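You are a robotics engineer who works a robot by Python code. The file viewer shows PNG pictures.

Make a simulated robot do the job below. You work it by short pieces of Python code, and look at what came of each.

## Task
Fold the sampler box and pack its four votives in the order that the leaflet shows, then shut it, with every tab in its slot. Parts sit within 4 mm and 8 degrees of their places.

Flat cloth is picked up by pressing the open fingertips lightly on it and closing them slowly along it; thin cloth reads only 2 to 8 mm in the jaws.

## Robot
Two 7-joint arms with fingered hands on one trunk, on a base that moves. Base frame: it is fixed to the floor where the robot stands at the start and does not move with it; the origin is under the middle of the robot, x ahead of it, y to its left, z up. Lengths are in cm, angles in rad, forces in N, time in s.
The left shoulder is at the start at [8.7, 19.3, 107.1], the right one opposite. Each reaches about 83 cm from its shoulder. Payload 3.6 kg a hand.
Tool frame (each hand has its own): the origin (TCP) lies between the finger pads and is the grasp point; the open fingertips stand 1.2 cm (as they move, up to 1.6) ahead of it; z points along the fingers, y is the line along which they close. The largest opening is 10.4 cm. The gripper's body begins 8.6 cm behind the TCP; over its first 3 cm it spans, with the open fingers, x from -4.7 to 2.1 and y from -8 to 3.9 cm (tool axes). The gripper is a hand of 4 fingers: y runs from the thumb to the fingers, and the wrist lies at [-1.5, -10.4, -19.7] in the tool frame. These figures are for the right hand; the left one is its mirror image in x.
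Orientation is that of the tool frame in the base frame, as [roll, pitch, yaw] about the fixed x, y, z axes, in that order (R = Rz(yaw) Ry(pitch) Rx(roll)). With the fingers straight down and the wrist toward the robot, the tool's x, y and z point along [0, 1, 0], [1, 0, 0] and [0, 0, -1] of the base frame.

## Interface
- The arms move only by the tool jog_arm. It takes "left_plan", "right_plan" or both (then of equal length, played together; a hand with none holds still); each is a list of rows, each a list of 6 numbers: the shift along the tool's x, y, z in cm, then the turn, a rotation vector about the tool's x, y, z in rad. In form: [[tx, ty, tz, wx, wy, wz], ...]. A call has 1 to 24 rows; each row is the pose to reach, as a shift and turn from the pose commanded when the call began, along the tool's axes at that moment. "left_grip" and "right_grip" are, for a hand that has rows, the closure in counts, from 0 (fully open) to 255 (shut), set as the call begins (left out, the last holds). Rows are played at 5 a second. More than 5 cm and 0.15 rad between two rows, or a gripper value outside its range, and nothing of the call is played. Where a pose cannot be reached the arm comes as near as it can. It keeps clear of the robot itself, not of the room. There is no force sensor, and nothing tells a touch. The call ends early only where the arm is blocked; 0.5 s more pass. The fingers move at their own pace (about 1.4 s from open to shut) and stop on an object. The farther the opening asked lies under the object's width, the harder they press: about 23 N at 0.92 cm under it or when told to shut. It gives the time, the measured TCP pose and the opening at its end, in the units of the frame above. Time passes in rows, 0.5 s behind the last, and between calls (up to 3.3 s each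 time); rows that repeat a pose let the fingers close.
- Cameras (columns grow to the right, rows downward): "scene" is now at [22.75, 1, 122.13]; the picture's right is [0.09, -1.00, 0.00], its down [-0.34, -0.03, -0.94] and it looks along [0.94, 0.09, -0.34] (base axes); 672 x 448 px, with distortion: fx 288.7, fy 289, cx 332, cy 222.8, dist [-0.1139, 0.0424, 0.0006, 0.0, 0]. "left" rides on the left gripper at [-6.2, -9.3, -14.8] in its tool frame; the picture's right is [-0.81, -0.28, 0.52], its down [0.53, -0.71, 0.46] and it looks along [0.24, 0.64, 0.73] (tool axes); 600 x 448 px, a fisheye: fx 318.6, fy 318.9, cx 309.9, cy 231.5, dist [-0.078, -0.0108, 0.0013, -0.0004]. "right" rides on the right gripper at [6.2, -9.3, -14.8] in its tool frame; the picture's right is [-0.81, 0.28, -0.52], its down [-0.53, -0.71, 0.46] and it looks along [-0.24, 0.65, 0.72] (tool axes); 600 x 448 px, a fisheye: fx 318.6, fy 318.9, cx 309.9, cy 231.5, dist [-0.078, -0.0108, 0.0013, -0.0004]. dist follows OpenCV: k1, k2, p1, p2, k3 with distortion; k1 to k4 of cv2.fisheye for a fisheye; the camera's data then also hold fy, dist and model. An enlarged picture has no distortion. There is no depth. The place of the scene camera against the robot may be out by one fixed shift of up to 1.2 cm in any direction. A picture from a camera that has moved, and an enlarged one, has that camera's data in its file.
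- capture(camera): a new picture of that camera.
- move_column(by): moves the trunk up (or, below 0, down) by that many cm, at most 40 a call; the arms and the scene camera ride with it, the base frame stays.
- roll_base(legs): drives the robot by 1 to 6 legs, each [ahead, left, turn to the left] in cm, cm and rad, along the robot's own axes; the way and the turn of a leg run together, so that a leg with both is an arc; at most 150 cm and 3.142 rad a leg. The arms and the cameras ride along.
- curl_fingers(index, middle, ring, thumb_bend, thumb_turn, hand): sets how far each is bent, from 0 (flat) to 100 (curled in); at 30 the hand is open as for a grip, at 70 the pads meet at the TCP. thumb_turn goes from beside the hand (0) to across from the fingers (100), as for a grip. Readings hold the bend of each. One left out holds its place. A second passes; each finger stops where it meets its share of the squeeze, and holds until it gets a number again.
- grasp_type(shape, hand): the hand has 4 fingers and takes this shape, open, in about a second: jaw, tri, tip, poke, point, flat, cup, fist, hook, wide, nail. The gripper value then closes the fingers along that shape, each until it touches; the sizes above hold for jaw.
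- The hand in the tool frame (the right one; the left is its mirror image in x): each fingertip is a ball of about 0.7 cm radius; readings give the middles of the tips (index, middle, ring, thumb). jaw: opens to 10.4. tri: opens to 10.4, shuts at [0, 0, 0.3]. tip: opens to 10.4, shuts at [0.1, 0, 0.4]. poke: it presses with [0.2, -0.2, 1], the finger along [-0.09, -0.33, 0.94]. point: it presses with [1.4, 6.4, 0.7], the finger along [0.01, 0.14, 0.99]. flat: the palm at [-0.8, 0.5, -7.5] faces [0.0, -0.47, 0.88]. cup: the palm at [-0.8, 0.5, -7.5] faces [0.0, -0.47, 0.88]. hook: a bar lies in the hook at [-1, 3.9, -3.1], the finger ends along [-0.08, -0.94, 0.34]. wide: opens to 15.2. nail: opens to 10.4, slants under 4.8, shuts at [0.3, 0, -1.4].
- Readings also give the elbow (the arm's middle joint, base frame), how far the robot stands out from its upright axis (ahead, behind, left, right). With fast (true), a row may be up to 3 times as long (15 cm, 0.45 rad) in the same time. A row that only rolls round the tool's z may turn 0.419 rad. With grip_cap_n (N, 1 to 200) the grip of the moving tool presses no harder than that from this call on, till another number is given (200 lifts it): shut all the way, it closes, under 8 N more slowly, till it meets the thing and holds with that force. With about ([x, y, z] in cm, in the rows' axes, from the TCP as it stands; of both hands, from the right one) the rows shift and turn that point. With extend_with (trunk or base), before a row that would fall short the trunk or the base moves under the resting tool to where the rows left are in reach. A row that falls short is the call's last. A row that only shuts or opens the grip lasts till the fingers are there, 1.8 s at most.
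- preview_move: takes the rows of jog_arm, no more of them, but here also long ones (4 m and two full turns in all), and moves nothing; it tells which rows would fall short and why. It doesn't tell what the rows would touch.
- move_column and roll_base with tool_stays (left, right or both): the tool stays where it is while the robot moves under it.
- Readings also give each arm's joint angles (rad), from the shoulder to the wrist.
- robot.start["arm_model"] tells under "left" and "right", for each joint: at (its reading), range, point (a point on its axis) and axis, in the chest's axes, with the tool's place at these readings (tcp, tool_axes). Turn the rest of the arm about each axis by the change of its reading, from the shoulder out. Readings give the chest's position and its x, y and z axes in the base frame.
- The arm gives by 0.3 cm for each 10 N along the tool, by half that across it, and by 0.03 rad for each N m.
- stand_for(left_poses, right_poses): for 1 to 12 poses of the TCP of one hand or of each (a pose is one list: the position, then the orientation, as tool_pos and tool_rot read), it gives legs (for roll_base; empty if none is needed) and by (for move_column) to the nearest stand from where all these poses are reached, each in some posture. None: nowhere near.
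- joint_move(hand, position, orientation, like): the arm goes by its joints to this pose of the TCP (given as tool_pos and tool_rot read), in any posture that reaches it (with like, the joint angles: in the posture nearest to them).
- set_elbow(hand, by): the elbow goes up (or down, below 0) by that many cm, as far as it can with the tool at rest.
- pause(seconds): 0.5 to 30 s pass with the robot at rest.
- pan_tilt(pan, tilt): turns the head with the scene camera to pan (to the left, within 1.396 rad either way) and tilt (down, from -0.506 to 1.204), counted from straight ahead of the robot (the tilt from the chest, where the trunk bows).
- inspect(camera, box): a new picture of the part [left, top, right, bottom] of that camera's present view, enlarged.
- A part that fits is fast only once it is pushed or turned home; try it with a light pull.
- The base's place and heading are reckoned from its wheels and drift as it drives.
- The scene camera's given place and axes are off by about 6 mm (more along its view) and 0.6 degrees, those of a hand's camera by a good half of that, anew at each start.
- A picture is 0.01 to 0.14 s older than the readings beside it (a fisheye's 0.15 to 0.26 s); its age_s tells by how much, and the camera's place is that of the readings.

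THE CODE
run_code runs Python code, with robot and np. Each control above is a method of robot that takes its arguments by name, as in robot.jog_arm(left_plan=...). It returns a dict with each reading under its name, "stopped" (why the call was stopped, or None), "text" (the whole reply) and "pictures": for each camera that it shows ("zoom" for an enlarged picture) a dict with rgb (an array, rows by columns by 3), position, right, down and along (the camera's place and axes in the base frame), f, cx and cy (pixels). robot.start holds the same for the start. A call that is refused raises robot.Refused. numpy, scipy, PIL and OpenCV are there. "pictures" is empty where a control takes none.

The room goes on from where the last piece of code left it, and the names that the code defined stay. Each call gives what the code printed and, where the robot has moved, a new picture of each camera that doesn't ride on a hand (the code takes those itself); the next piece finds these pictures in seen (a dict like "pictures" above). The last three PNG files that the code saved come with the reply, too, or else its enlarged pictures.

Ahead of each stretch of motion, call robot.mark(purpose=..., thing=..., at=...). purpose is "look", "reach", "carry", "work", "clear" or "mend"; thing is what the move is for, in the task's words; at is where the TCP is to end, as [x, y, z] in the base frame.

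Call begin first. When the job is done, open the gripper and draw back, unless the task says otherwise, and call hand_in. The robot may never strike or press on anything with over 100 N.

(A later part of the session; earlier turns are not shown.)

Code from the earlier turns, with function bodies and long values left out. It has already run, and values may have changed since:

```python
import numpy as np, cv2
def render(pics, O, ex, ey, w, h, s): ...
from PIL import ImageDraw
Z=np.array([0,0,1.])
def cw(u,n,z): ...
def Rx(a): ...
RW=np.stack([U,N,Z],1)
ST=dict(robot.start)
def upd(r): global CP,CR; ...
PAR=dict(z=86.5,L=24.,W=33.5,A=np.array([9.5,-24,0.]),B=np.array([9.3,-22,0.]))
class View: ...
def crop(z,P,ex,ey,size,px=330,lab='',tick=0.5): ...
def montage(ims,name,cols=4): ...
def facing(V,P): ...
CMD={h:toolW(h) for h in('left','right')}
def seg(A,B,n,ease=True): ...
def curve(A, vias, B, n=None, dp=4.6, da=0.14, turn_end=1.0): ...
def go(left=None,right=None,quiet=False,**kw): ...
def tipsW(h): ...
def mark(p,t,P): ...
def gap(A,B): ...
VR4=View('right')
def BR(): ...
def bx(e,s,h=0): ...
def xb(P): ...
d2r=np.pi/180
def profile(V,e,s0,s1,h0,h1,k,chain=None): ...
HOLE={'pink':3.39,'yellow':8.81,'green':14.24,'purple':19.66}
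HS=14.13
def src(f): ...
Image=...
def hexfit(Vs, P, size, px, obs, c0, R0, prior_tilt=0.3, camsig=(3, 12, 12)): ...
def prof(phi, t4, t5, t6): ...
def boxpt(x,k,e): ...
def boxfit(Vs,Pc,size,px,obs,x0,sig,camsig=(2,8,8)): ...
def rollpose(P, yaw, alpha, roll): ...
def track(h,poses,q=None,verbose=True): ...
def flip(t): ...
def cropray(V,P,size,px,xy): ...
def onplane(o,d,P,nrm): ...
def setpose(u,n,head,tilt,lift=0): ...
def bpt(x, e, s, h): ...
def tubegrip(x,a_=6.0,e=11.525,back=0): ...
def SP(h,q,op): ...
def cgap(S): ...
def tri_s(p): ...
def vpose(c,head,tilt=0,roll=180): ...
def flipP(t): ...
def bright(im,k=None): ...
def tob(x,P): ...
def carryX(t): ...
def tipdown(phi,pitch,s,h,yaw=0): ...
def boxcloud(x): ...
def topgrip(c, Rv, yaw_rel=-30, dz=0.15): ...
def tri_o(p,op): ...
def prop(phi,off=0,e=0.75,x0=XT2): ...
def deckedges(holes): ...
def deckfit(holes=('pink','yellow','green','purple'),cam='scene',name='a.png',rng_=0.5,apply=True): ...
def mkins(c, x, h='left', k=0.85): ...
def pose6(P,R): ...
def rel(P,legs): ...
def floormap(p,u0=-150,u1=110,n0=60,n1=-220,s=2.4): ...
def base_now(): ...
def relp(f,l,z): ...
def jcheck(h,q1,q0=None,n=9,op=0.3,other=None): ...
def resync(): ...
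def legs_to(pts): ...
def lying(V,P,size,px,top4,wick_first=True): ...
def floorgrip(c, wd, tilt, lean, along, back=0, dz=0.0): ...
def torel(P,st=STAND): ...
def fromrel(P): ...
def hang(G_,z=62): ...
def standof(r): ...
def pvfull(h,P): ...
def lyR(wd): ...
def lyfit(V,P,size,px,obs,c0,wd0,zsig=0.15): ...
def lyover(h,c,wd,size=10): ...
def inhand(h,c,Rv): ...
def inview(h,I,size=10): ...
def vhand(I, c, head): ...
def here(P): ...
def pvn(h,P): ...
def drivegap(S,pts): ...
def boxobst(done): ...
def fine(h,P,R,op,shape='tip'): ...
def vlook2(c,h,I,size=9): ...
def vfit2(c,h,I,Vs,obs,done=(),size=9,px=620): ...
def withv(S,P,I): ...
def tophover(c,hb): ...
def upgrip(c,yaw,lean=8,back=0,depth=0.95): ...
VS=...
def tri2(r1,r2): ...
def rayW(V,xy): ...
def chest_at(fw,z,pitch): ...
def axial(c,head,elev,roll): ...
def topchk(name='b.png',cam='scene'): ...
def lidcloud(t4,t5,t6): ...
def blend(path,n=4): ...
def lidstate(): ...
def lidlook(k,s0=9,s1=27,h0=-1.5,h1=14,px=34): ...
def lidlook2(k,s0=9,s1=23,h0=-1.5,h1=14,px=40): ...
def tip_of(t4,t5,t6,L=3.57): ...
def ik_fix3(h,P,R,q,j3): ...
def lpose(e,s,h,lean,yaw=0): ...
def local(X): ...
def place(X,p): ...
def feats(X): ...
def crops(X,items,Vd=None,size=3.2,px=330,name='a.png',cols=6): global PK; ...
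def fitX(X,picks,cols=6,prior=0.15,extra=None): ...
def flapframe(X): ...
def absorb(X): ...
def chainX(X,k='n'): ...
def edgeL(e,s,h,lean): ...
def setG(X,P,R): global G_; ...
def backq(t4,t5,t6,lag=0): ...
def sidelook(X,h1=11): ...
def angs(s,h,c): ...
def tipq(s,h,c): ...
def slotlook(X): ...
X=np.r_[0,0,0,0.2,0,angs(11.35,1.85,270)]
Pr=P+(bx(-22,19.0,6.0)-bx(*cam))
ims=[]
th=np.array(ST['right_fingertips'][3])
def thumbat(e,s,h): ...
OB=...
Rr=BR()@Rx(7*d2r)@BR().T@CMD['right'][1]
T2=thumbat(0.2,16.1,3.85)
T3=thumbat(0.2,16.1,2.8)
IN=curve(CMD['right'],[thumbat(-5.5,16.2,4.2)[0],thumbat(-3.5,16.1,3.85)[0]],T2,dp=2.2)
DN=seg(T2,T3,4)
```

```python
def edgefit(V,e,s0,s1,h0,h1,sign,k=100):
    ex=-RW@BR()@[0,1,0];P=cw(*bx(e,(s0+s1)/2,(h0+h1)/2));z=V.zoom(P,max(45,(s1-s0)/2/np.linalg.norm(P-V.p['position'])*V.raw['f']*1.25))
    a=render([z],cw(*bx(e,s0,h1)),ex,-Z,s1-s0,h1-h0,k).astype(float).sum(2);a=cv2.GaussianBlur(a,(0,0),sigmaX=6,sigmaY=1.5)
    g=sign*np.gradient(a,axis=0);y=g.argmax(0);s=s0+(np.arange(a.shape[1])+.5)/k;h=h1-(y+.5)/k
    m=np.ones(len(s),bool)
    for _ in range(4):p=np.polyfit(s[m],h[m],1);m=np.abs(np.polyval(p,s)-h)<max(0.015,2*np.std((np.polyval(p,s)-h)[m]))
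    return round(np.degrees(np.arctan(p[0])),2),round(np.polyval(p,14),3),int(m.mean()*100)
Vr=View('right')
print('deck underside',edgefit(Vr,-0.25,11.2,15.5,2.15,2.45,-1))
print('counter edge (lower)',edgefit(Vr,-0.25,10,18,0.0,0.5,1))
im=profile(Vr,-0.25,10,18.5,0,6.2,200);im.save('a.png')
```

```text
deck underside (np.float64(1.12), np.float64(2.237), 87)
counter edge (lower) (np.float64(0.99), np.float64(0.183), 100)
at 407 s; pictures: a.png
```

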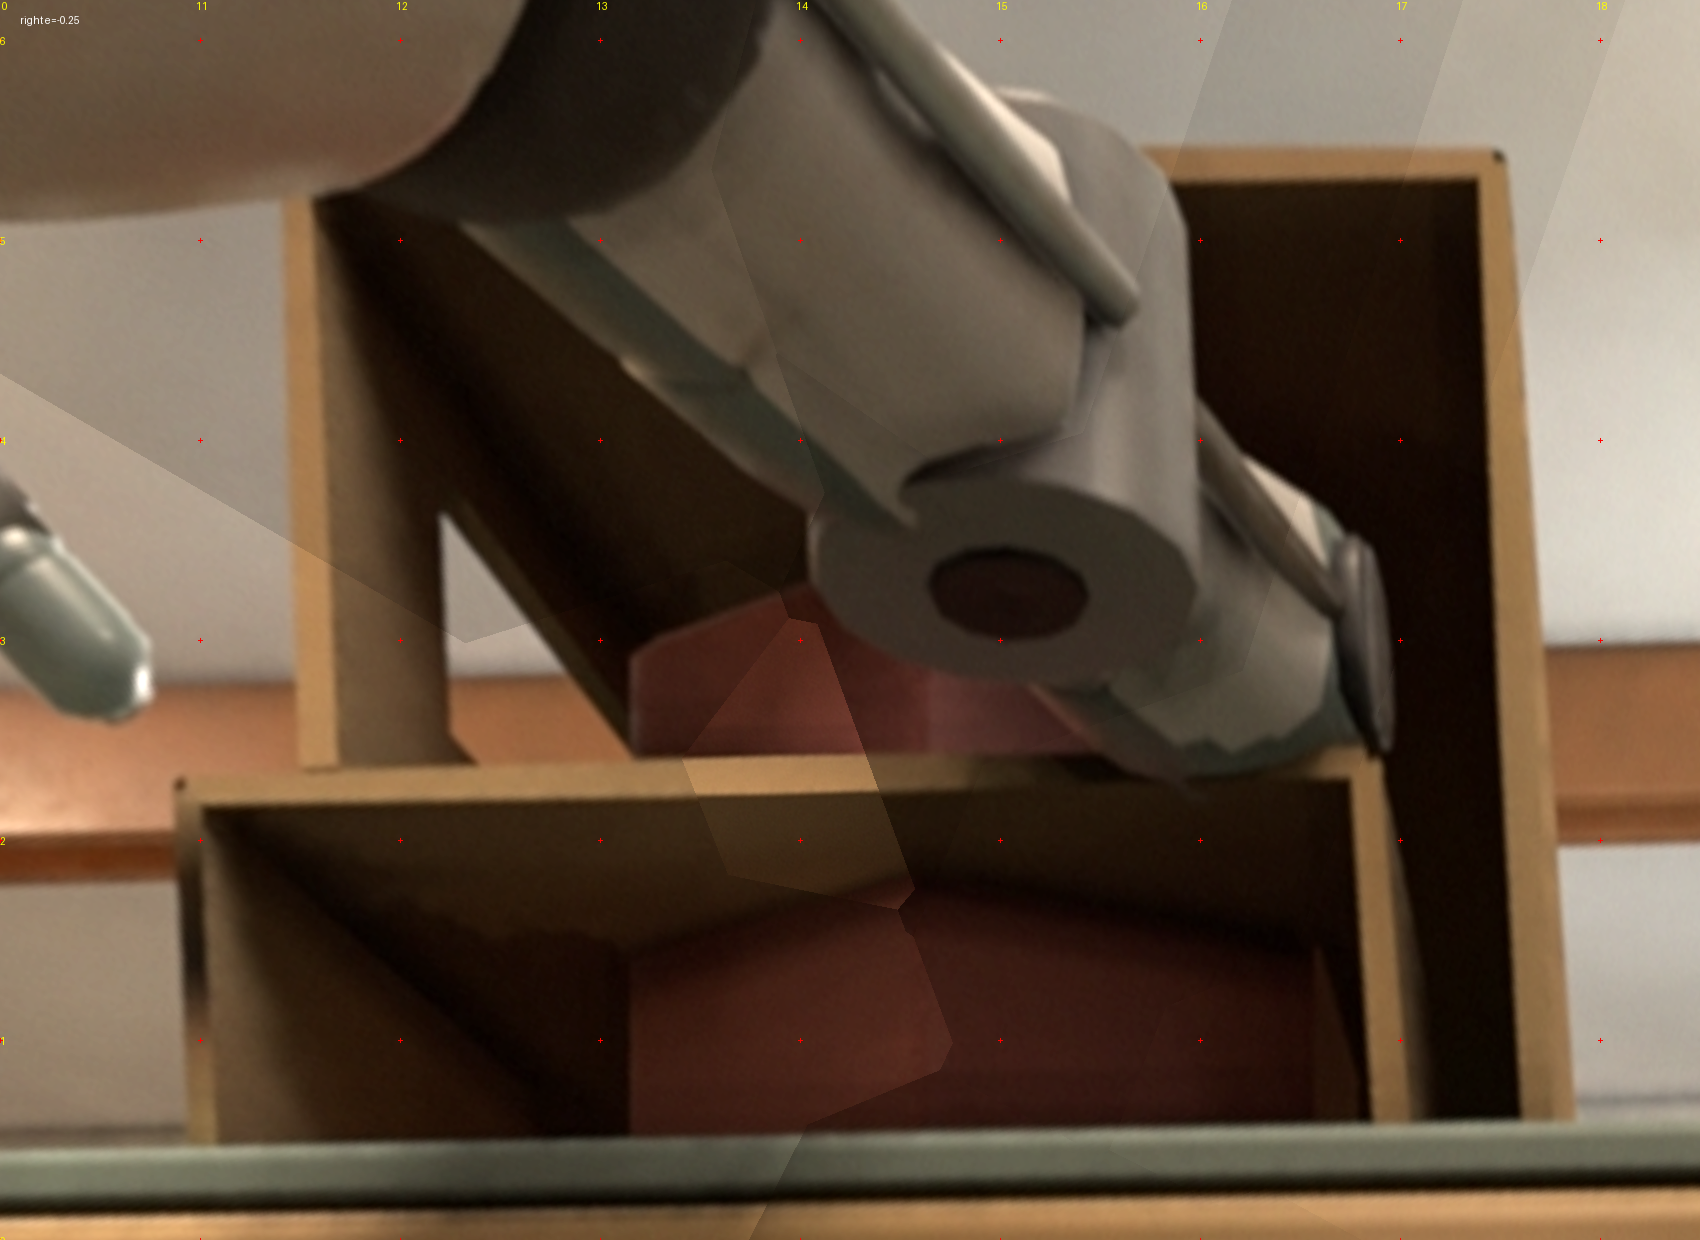

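```python
def backgap(V):
    a=edgefit(V,-0.25,16.1,17.3,5.1,5.45,-1);b=edgefit(V,-0.25,11.2,15.3,2.05,2.45,-1)
    ha=a[1]+np.tan(a[0]*d2r)*2.7;hb=b[1]+np.tan(b[0]*d2r)*2.7;hf=b[1]-np.tan(b[0]*d2r)*3.2
    print('lid',a,'deck',b,'lid-deck at back %.3f, lid back - deck front %.3f'%(ha-hb,ha-hf))
backgap(Vr)
T4=thumbat(0.25,16.1,2.2)
r=go(right=seg(T3,T4,2));print('thumb',xb(tipsW('right'))[3].round(2),ST['right_fingertips'][3])
Vr=View('right');backgap(Vr)
im=profile(Vr,-0.25,10,18.5,0,6.2,200);im.save('a.png');topchk('b.png')
```

```text
lid (np.float64(0.72), np.float64(5.277), 100) deck (np.float64(1.11), np.float64(2.235), 91) lid-deck at back 3.024, lid back - deck front 3.138
["right joints allow a turn about the tool's z of: [6.283, -0.698]"]
right tcp [  0.57 -29.01  91.18] off [-0.19  0.1   0.44] rot off deg [-0.61 -0.22 -0.  ] open 9.81 q [ 1.23  0.34 -2.17  1.7   2.01  1.24 -2.46]
thumb [ 0.07 15.88  3.29] [-0.59, -5.72, 0.06]
lid (np.float64(1.05), np.float64(5.187), 100) deck (np.float64(1.09), np.float64(2.154), 91) lid-deck at back 3.031, lid back - deck front 3.143
at 408 s; pictures: scene, a.png, b.png
```

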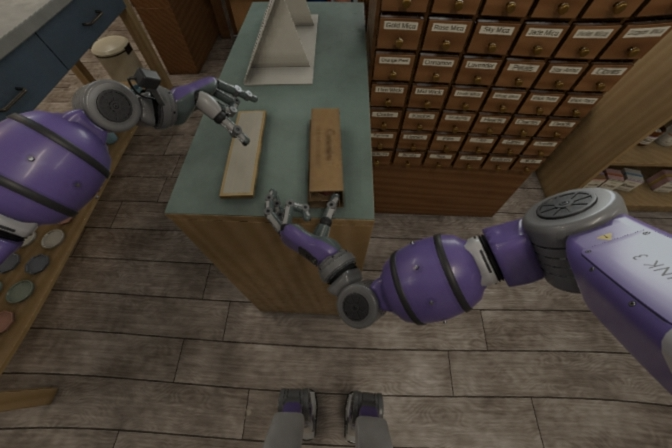

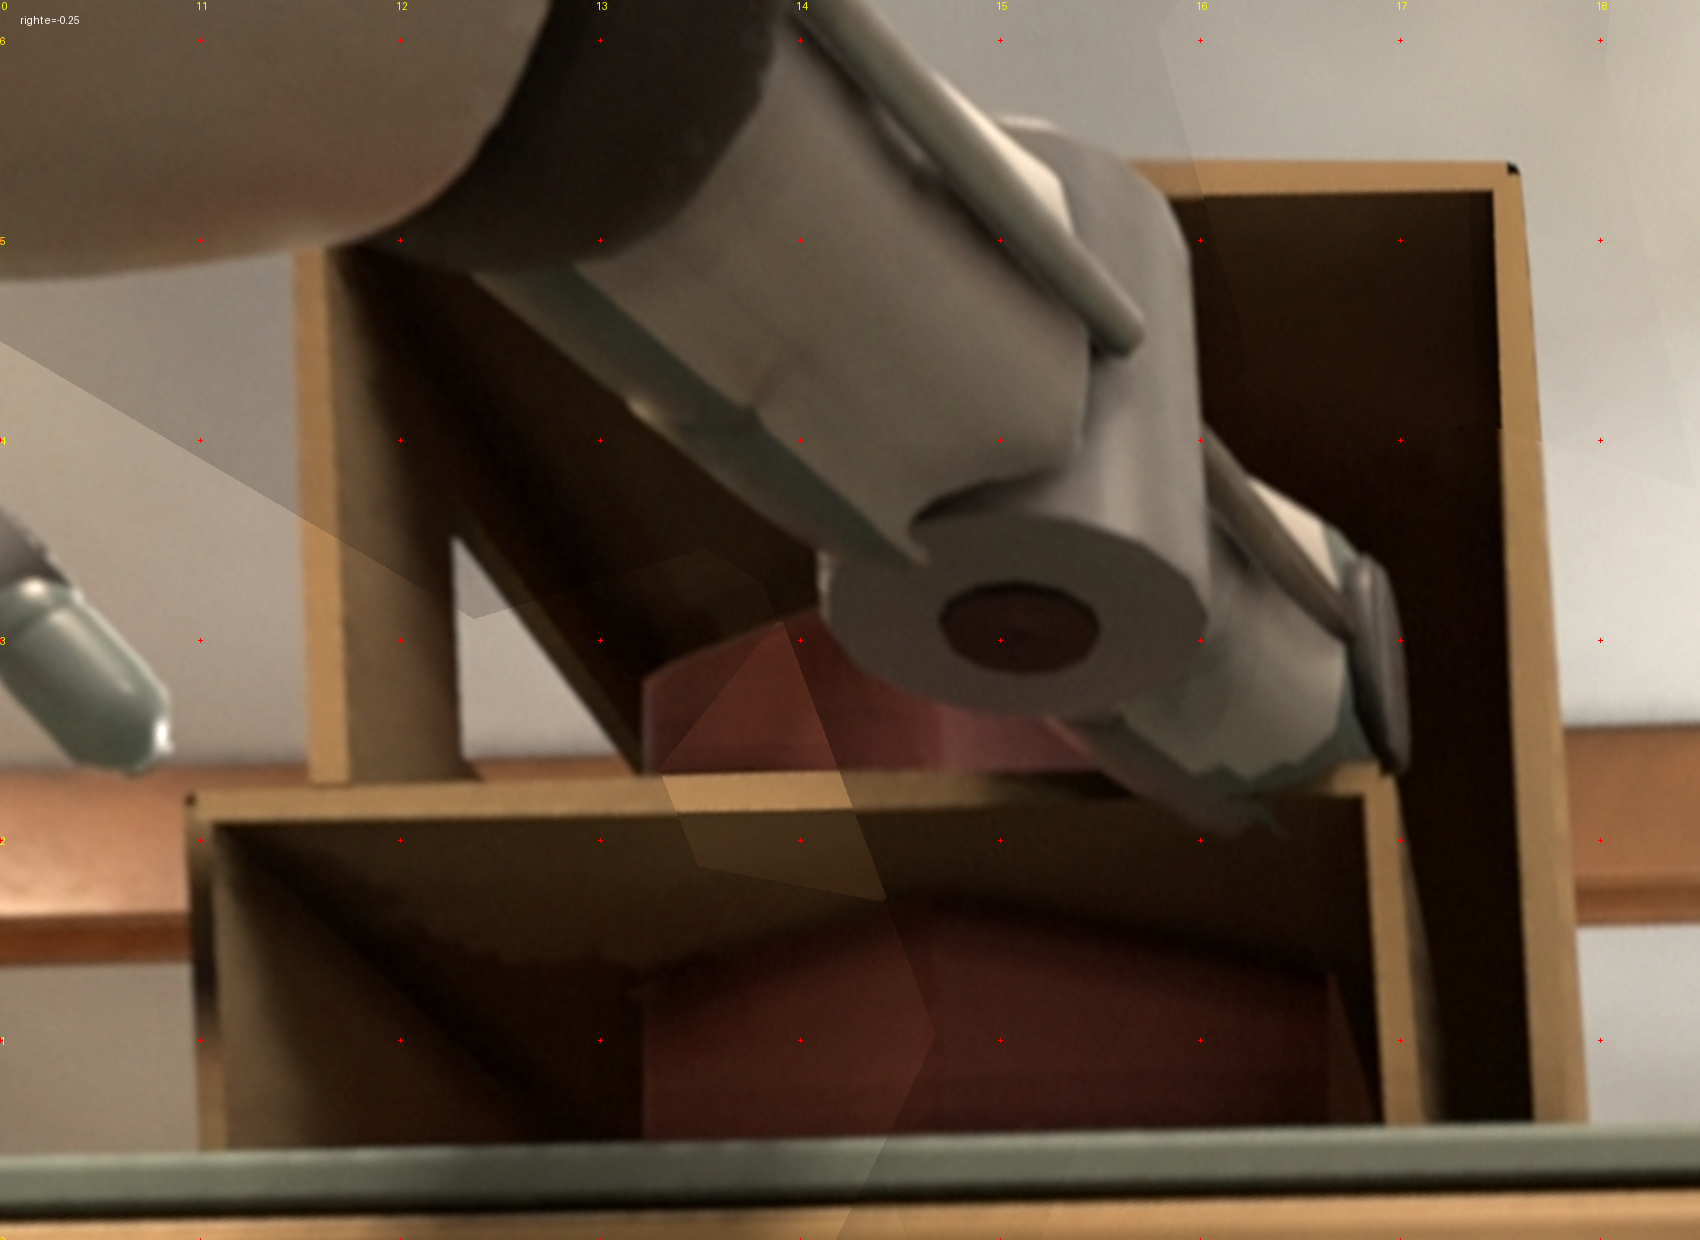

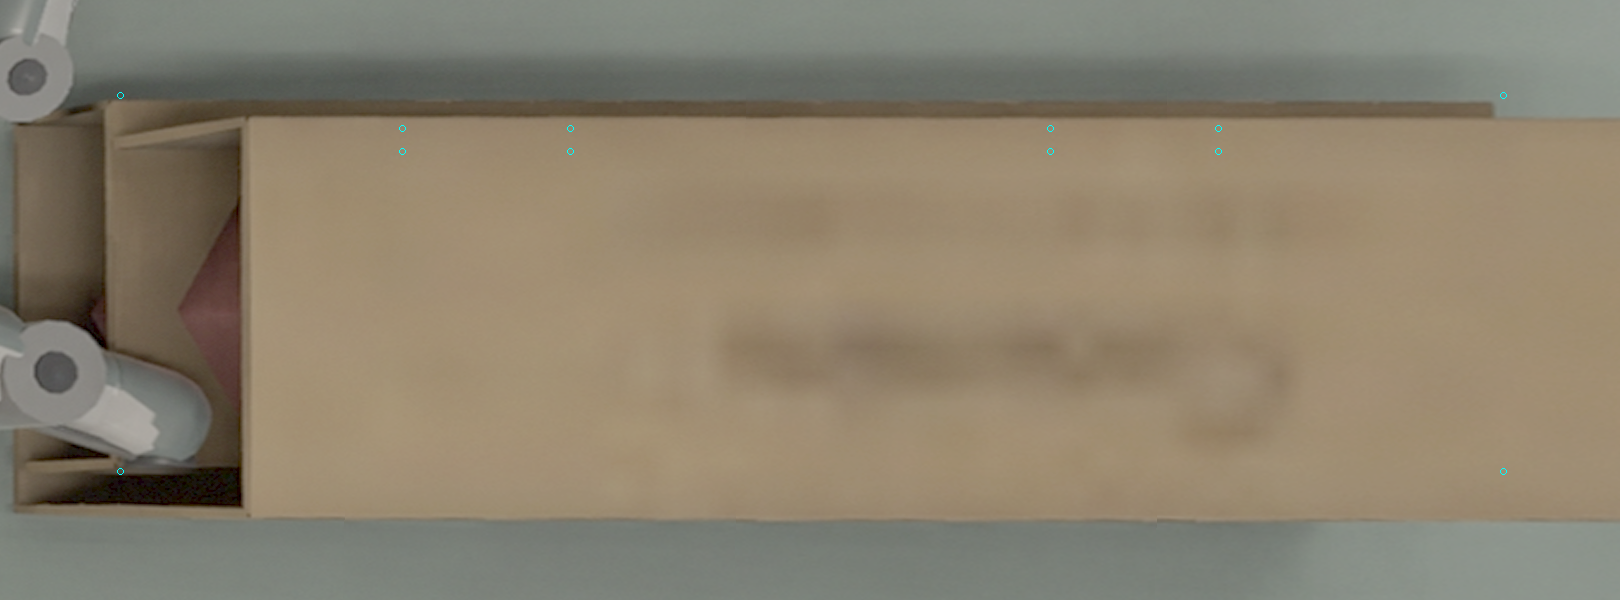

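```python
Tup=thumbat(0.15,16.0,3.75)
end=(Pr-np.array([1.0,0,0]),BR()@Rx(-7*d2r)@BR().T@Rr)
OUT=seg(T4,Tup,3)+curve(Tup,[thumbat(-3.5,16.0,3.75)[0],thumbat(-6.5,16.1,4.2)[0]],end,dp=2.6)
for p in OUT:
    F=fine('right',*p,10.0,'tri');print(xb(p[0]+p[1]@th).round(1),gap(F,OB)[0],cgap(F),end=' | ')
print(pvn('right',OUT))
mark('clear','hand clear of the shut box',end[0])
r=go(right=OUT)
Vr=View('right');P=cw(*bx(2.5,17.0,0.2))
ex=-RW@BR()@[0,1,0];d=P-Vr.p['position'];d/=np.linalg.norm(d);ex=ex-d*(d@ex);ex/=np.linalg.norm(ex);ey=np.cross(d,ex)
A=np.mean([render([Vr.zoom(P,40)],P-1.0*ex-1.5*ey,ex,ey,2.0,2.8,330).astype(float) for i in range(4)],0)
im1=Image.fromarray((255*np.clip(A/140,0,1)**0.5).astype(np.uint8))
im3=profile(Vr,-0.25,9.5,19,-1.5,7.5,102)
W=Image.new('RGB',(660+969,924));W.paste(im1,(0,0));W.paste(im3,(660,0));W.save('a.png')
Vl=View('left');F=feats(X);ims=[]
for e in (6.0,16.8):
    P=cw(*bx(e,11.4,2.9));im=crop([Vl.zoom(P,45)],P,*facing(Vl,P),7,900,'e=%g'%e,1);arr=np.asarray(im).astype(float);ims.append(Image.fromarray((255*(arr/255)**0.7).astype(np.uint8)))
montage(ims,'b.png',2)
```

```text
[ 0.2 16.1  2.7] 0.6 1.8 | [ 0.2 16.   3.3] 0.5 2.5 | [ 0.1 16.   3.8] 0.6 2.9 | [-1.  16.   3.8] 0.9 2.9 | [-2.4 16.   4.1] 1.8 3.1 | [-4.  16.   4.7] 3.0 3.9 | [-5.5 16.   6. ] 4.4 5.5 | [-6.7 15.9  7.9] 6.1 7.6 | [-7.6 15.8 10.2] 7.9 9.9 | [-8.2 15.7 12.4] 9.7 12.0 | every row is in reach
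["right joints allow a turn about the tool's z of: [3.142, -0.524]"]
right tcp [ -7.73 -29.57 100.28] off [-0.05 -0.2   0.03] rot off deg [-0.15 -0.28  0.05] open 9.84 q [ 1.3   0.41 -2.19  2.22  2.19  1.43 -2.96]
at 410 s; pictures: scene, a.png, b.png
```

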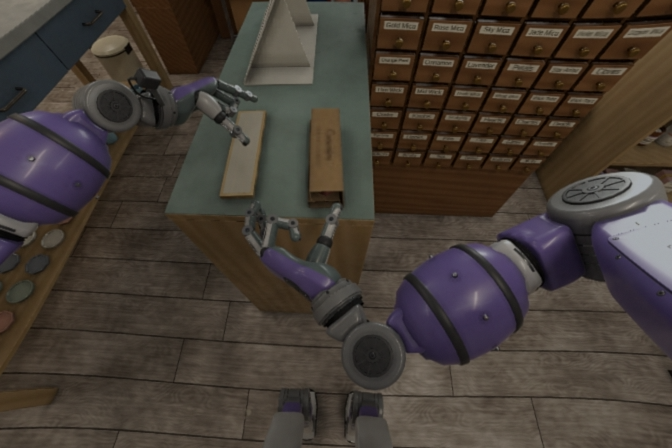

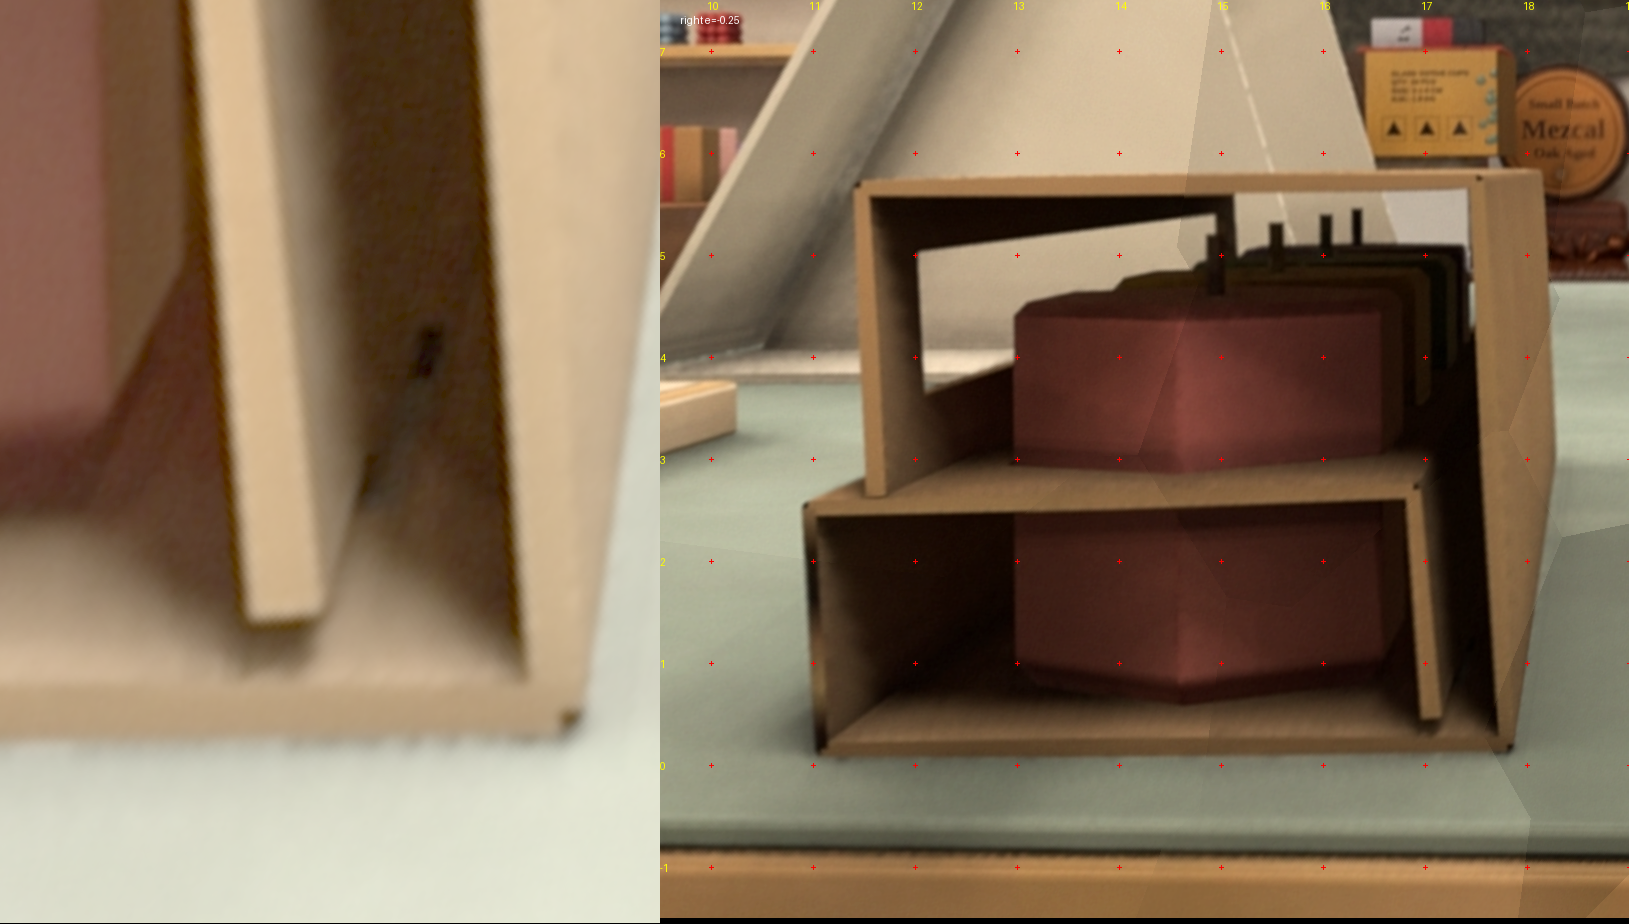

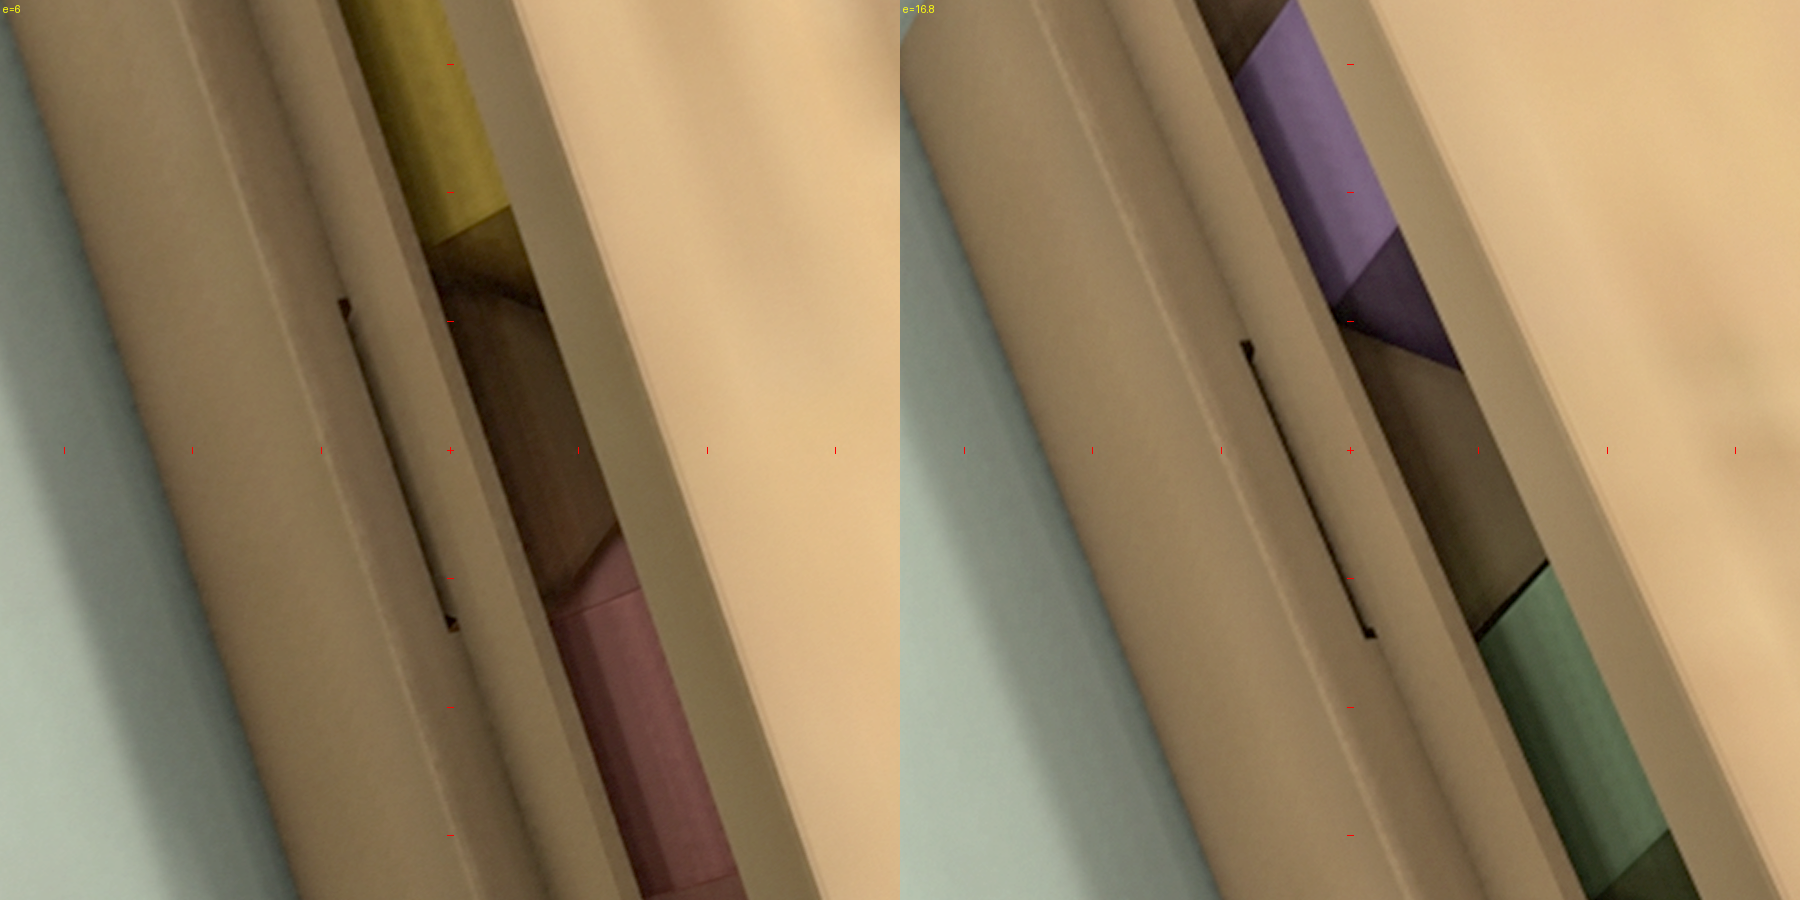

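Request:
hand_in()

```text
Handed in.
```

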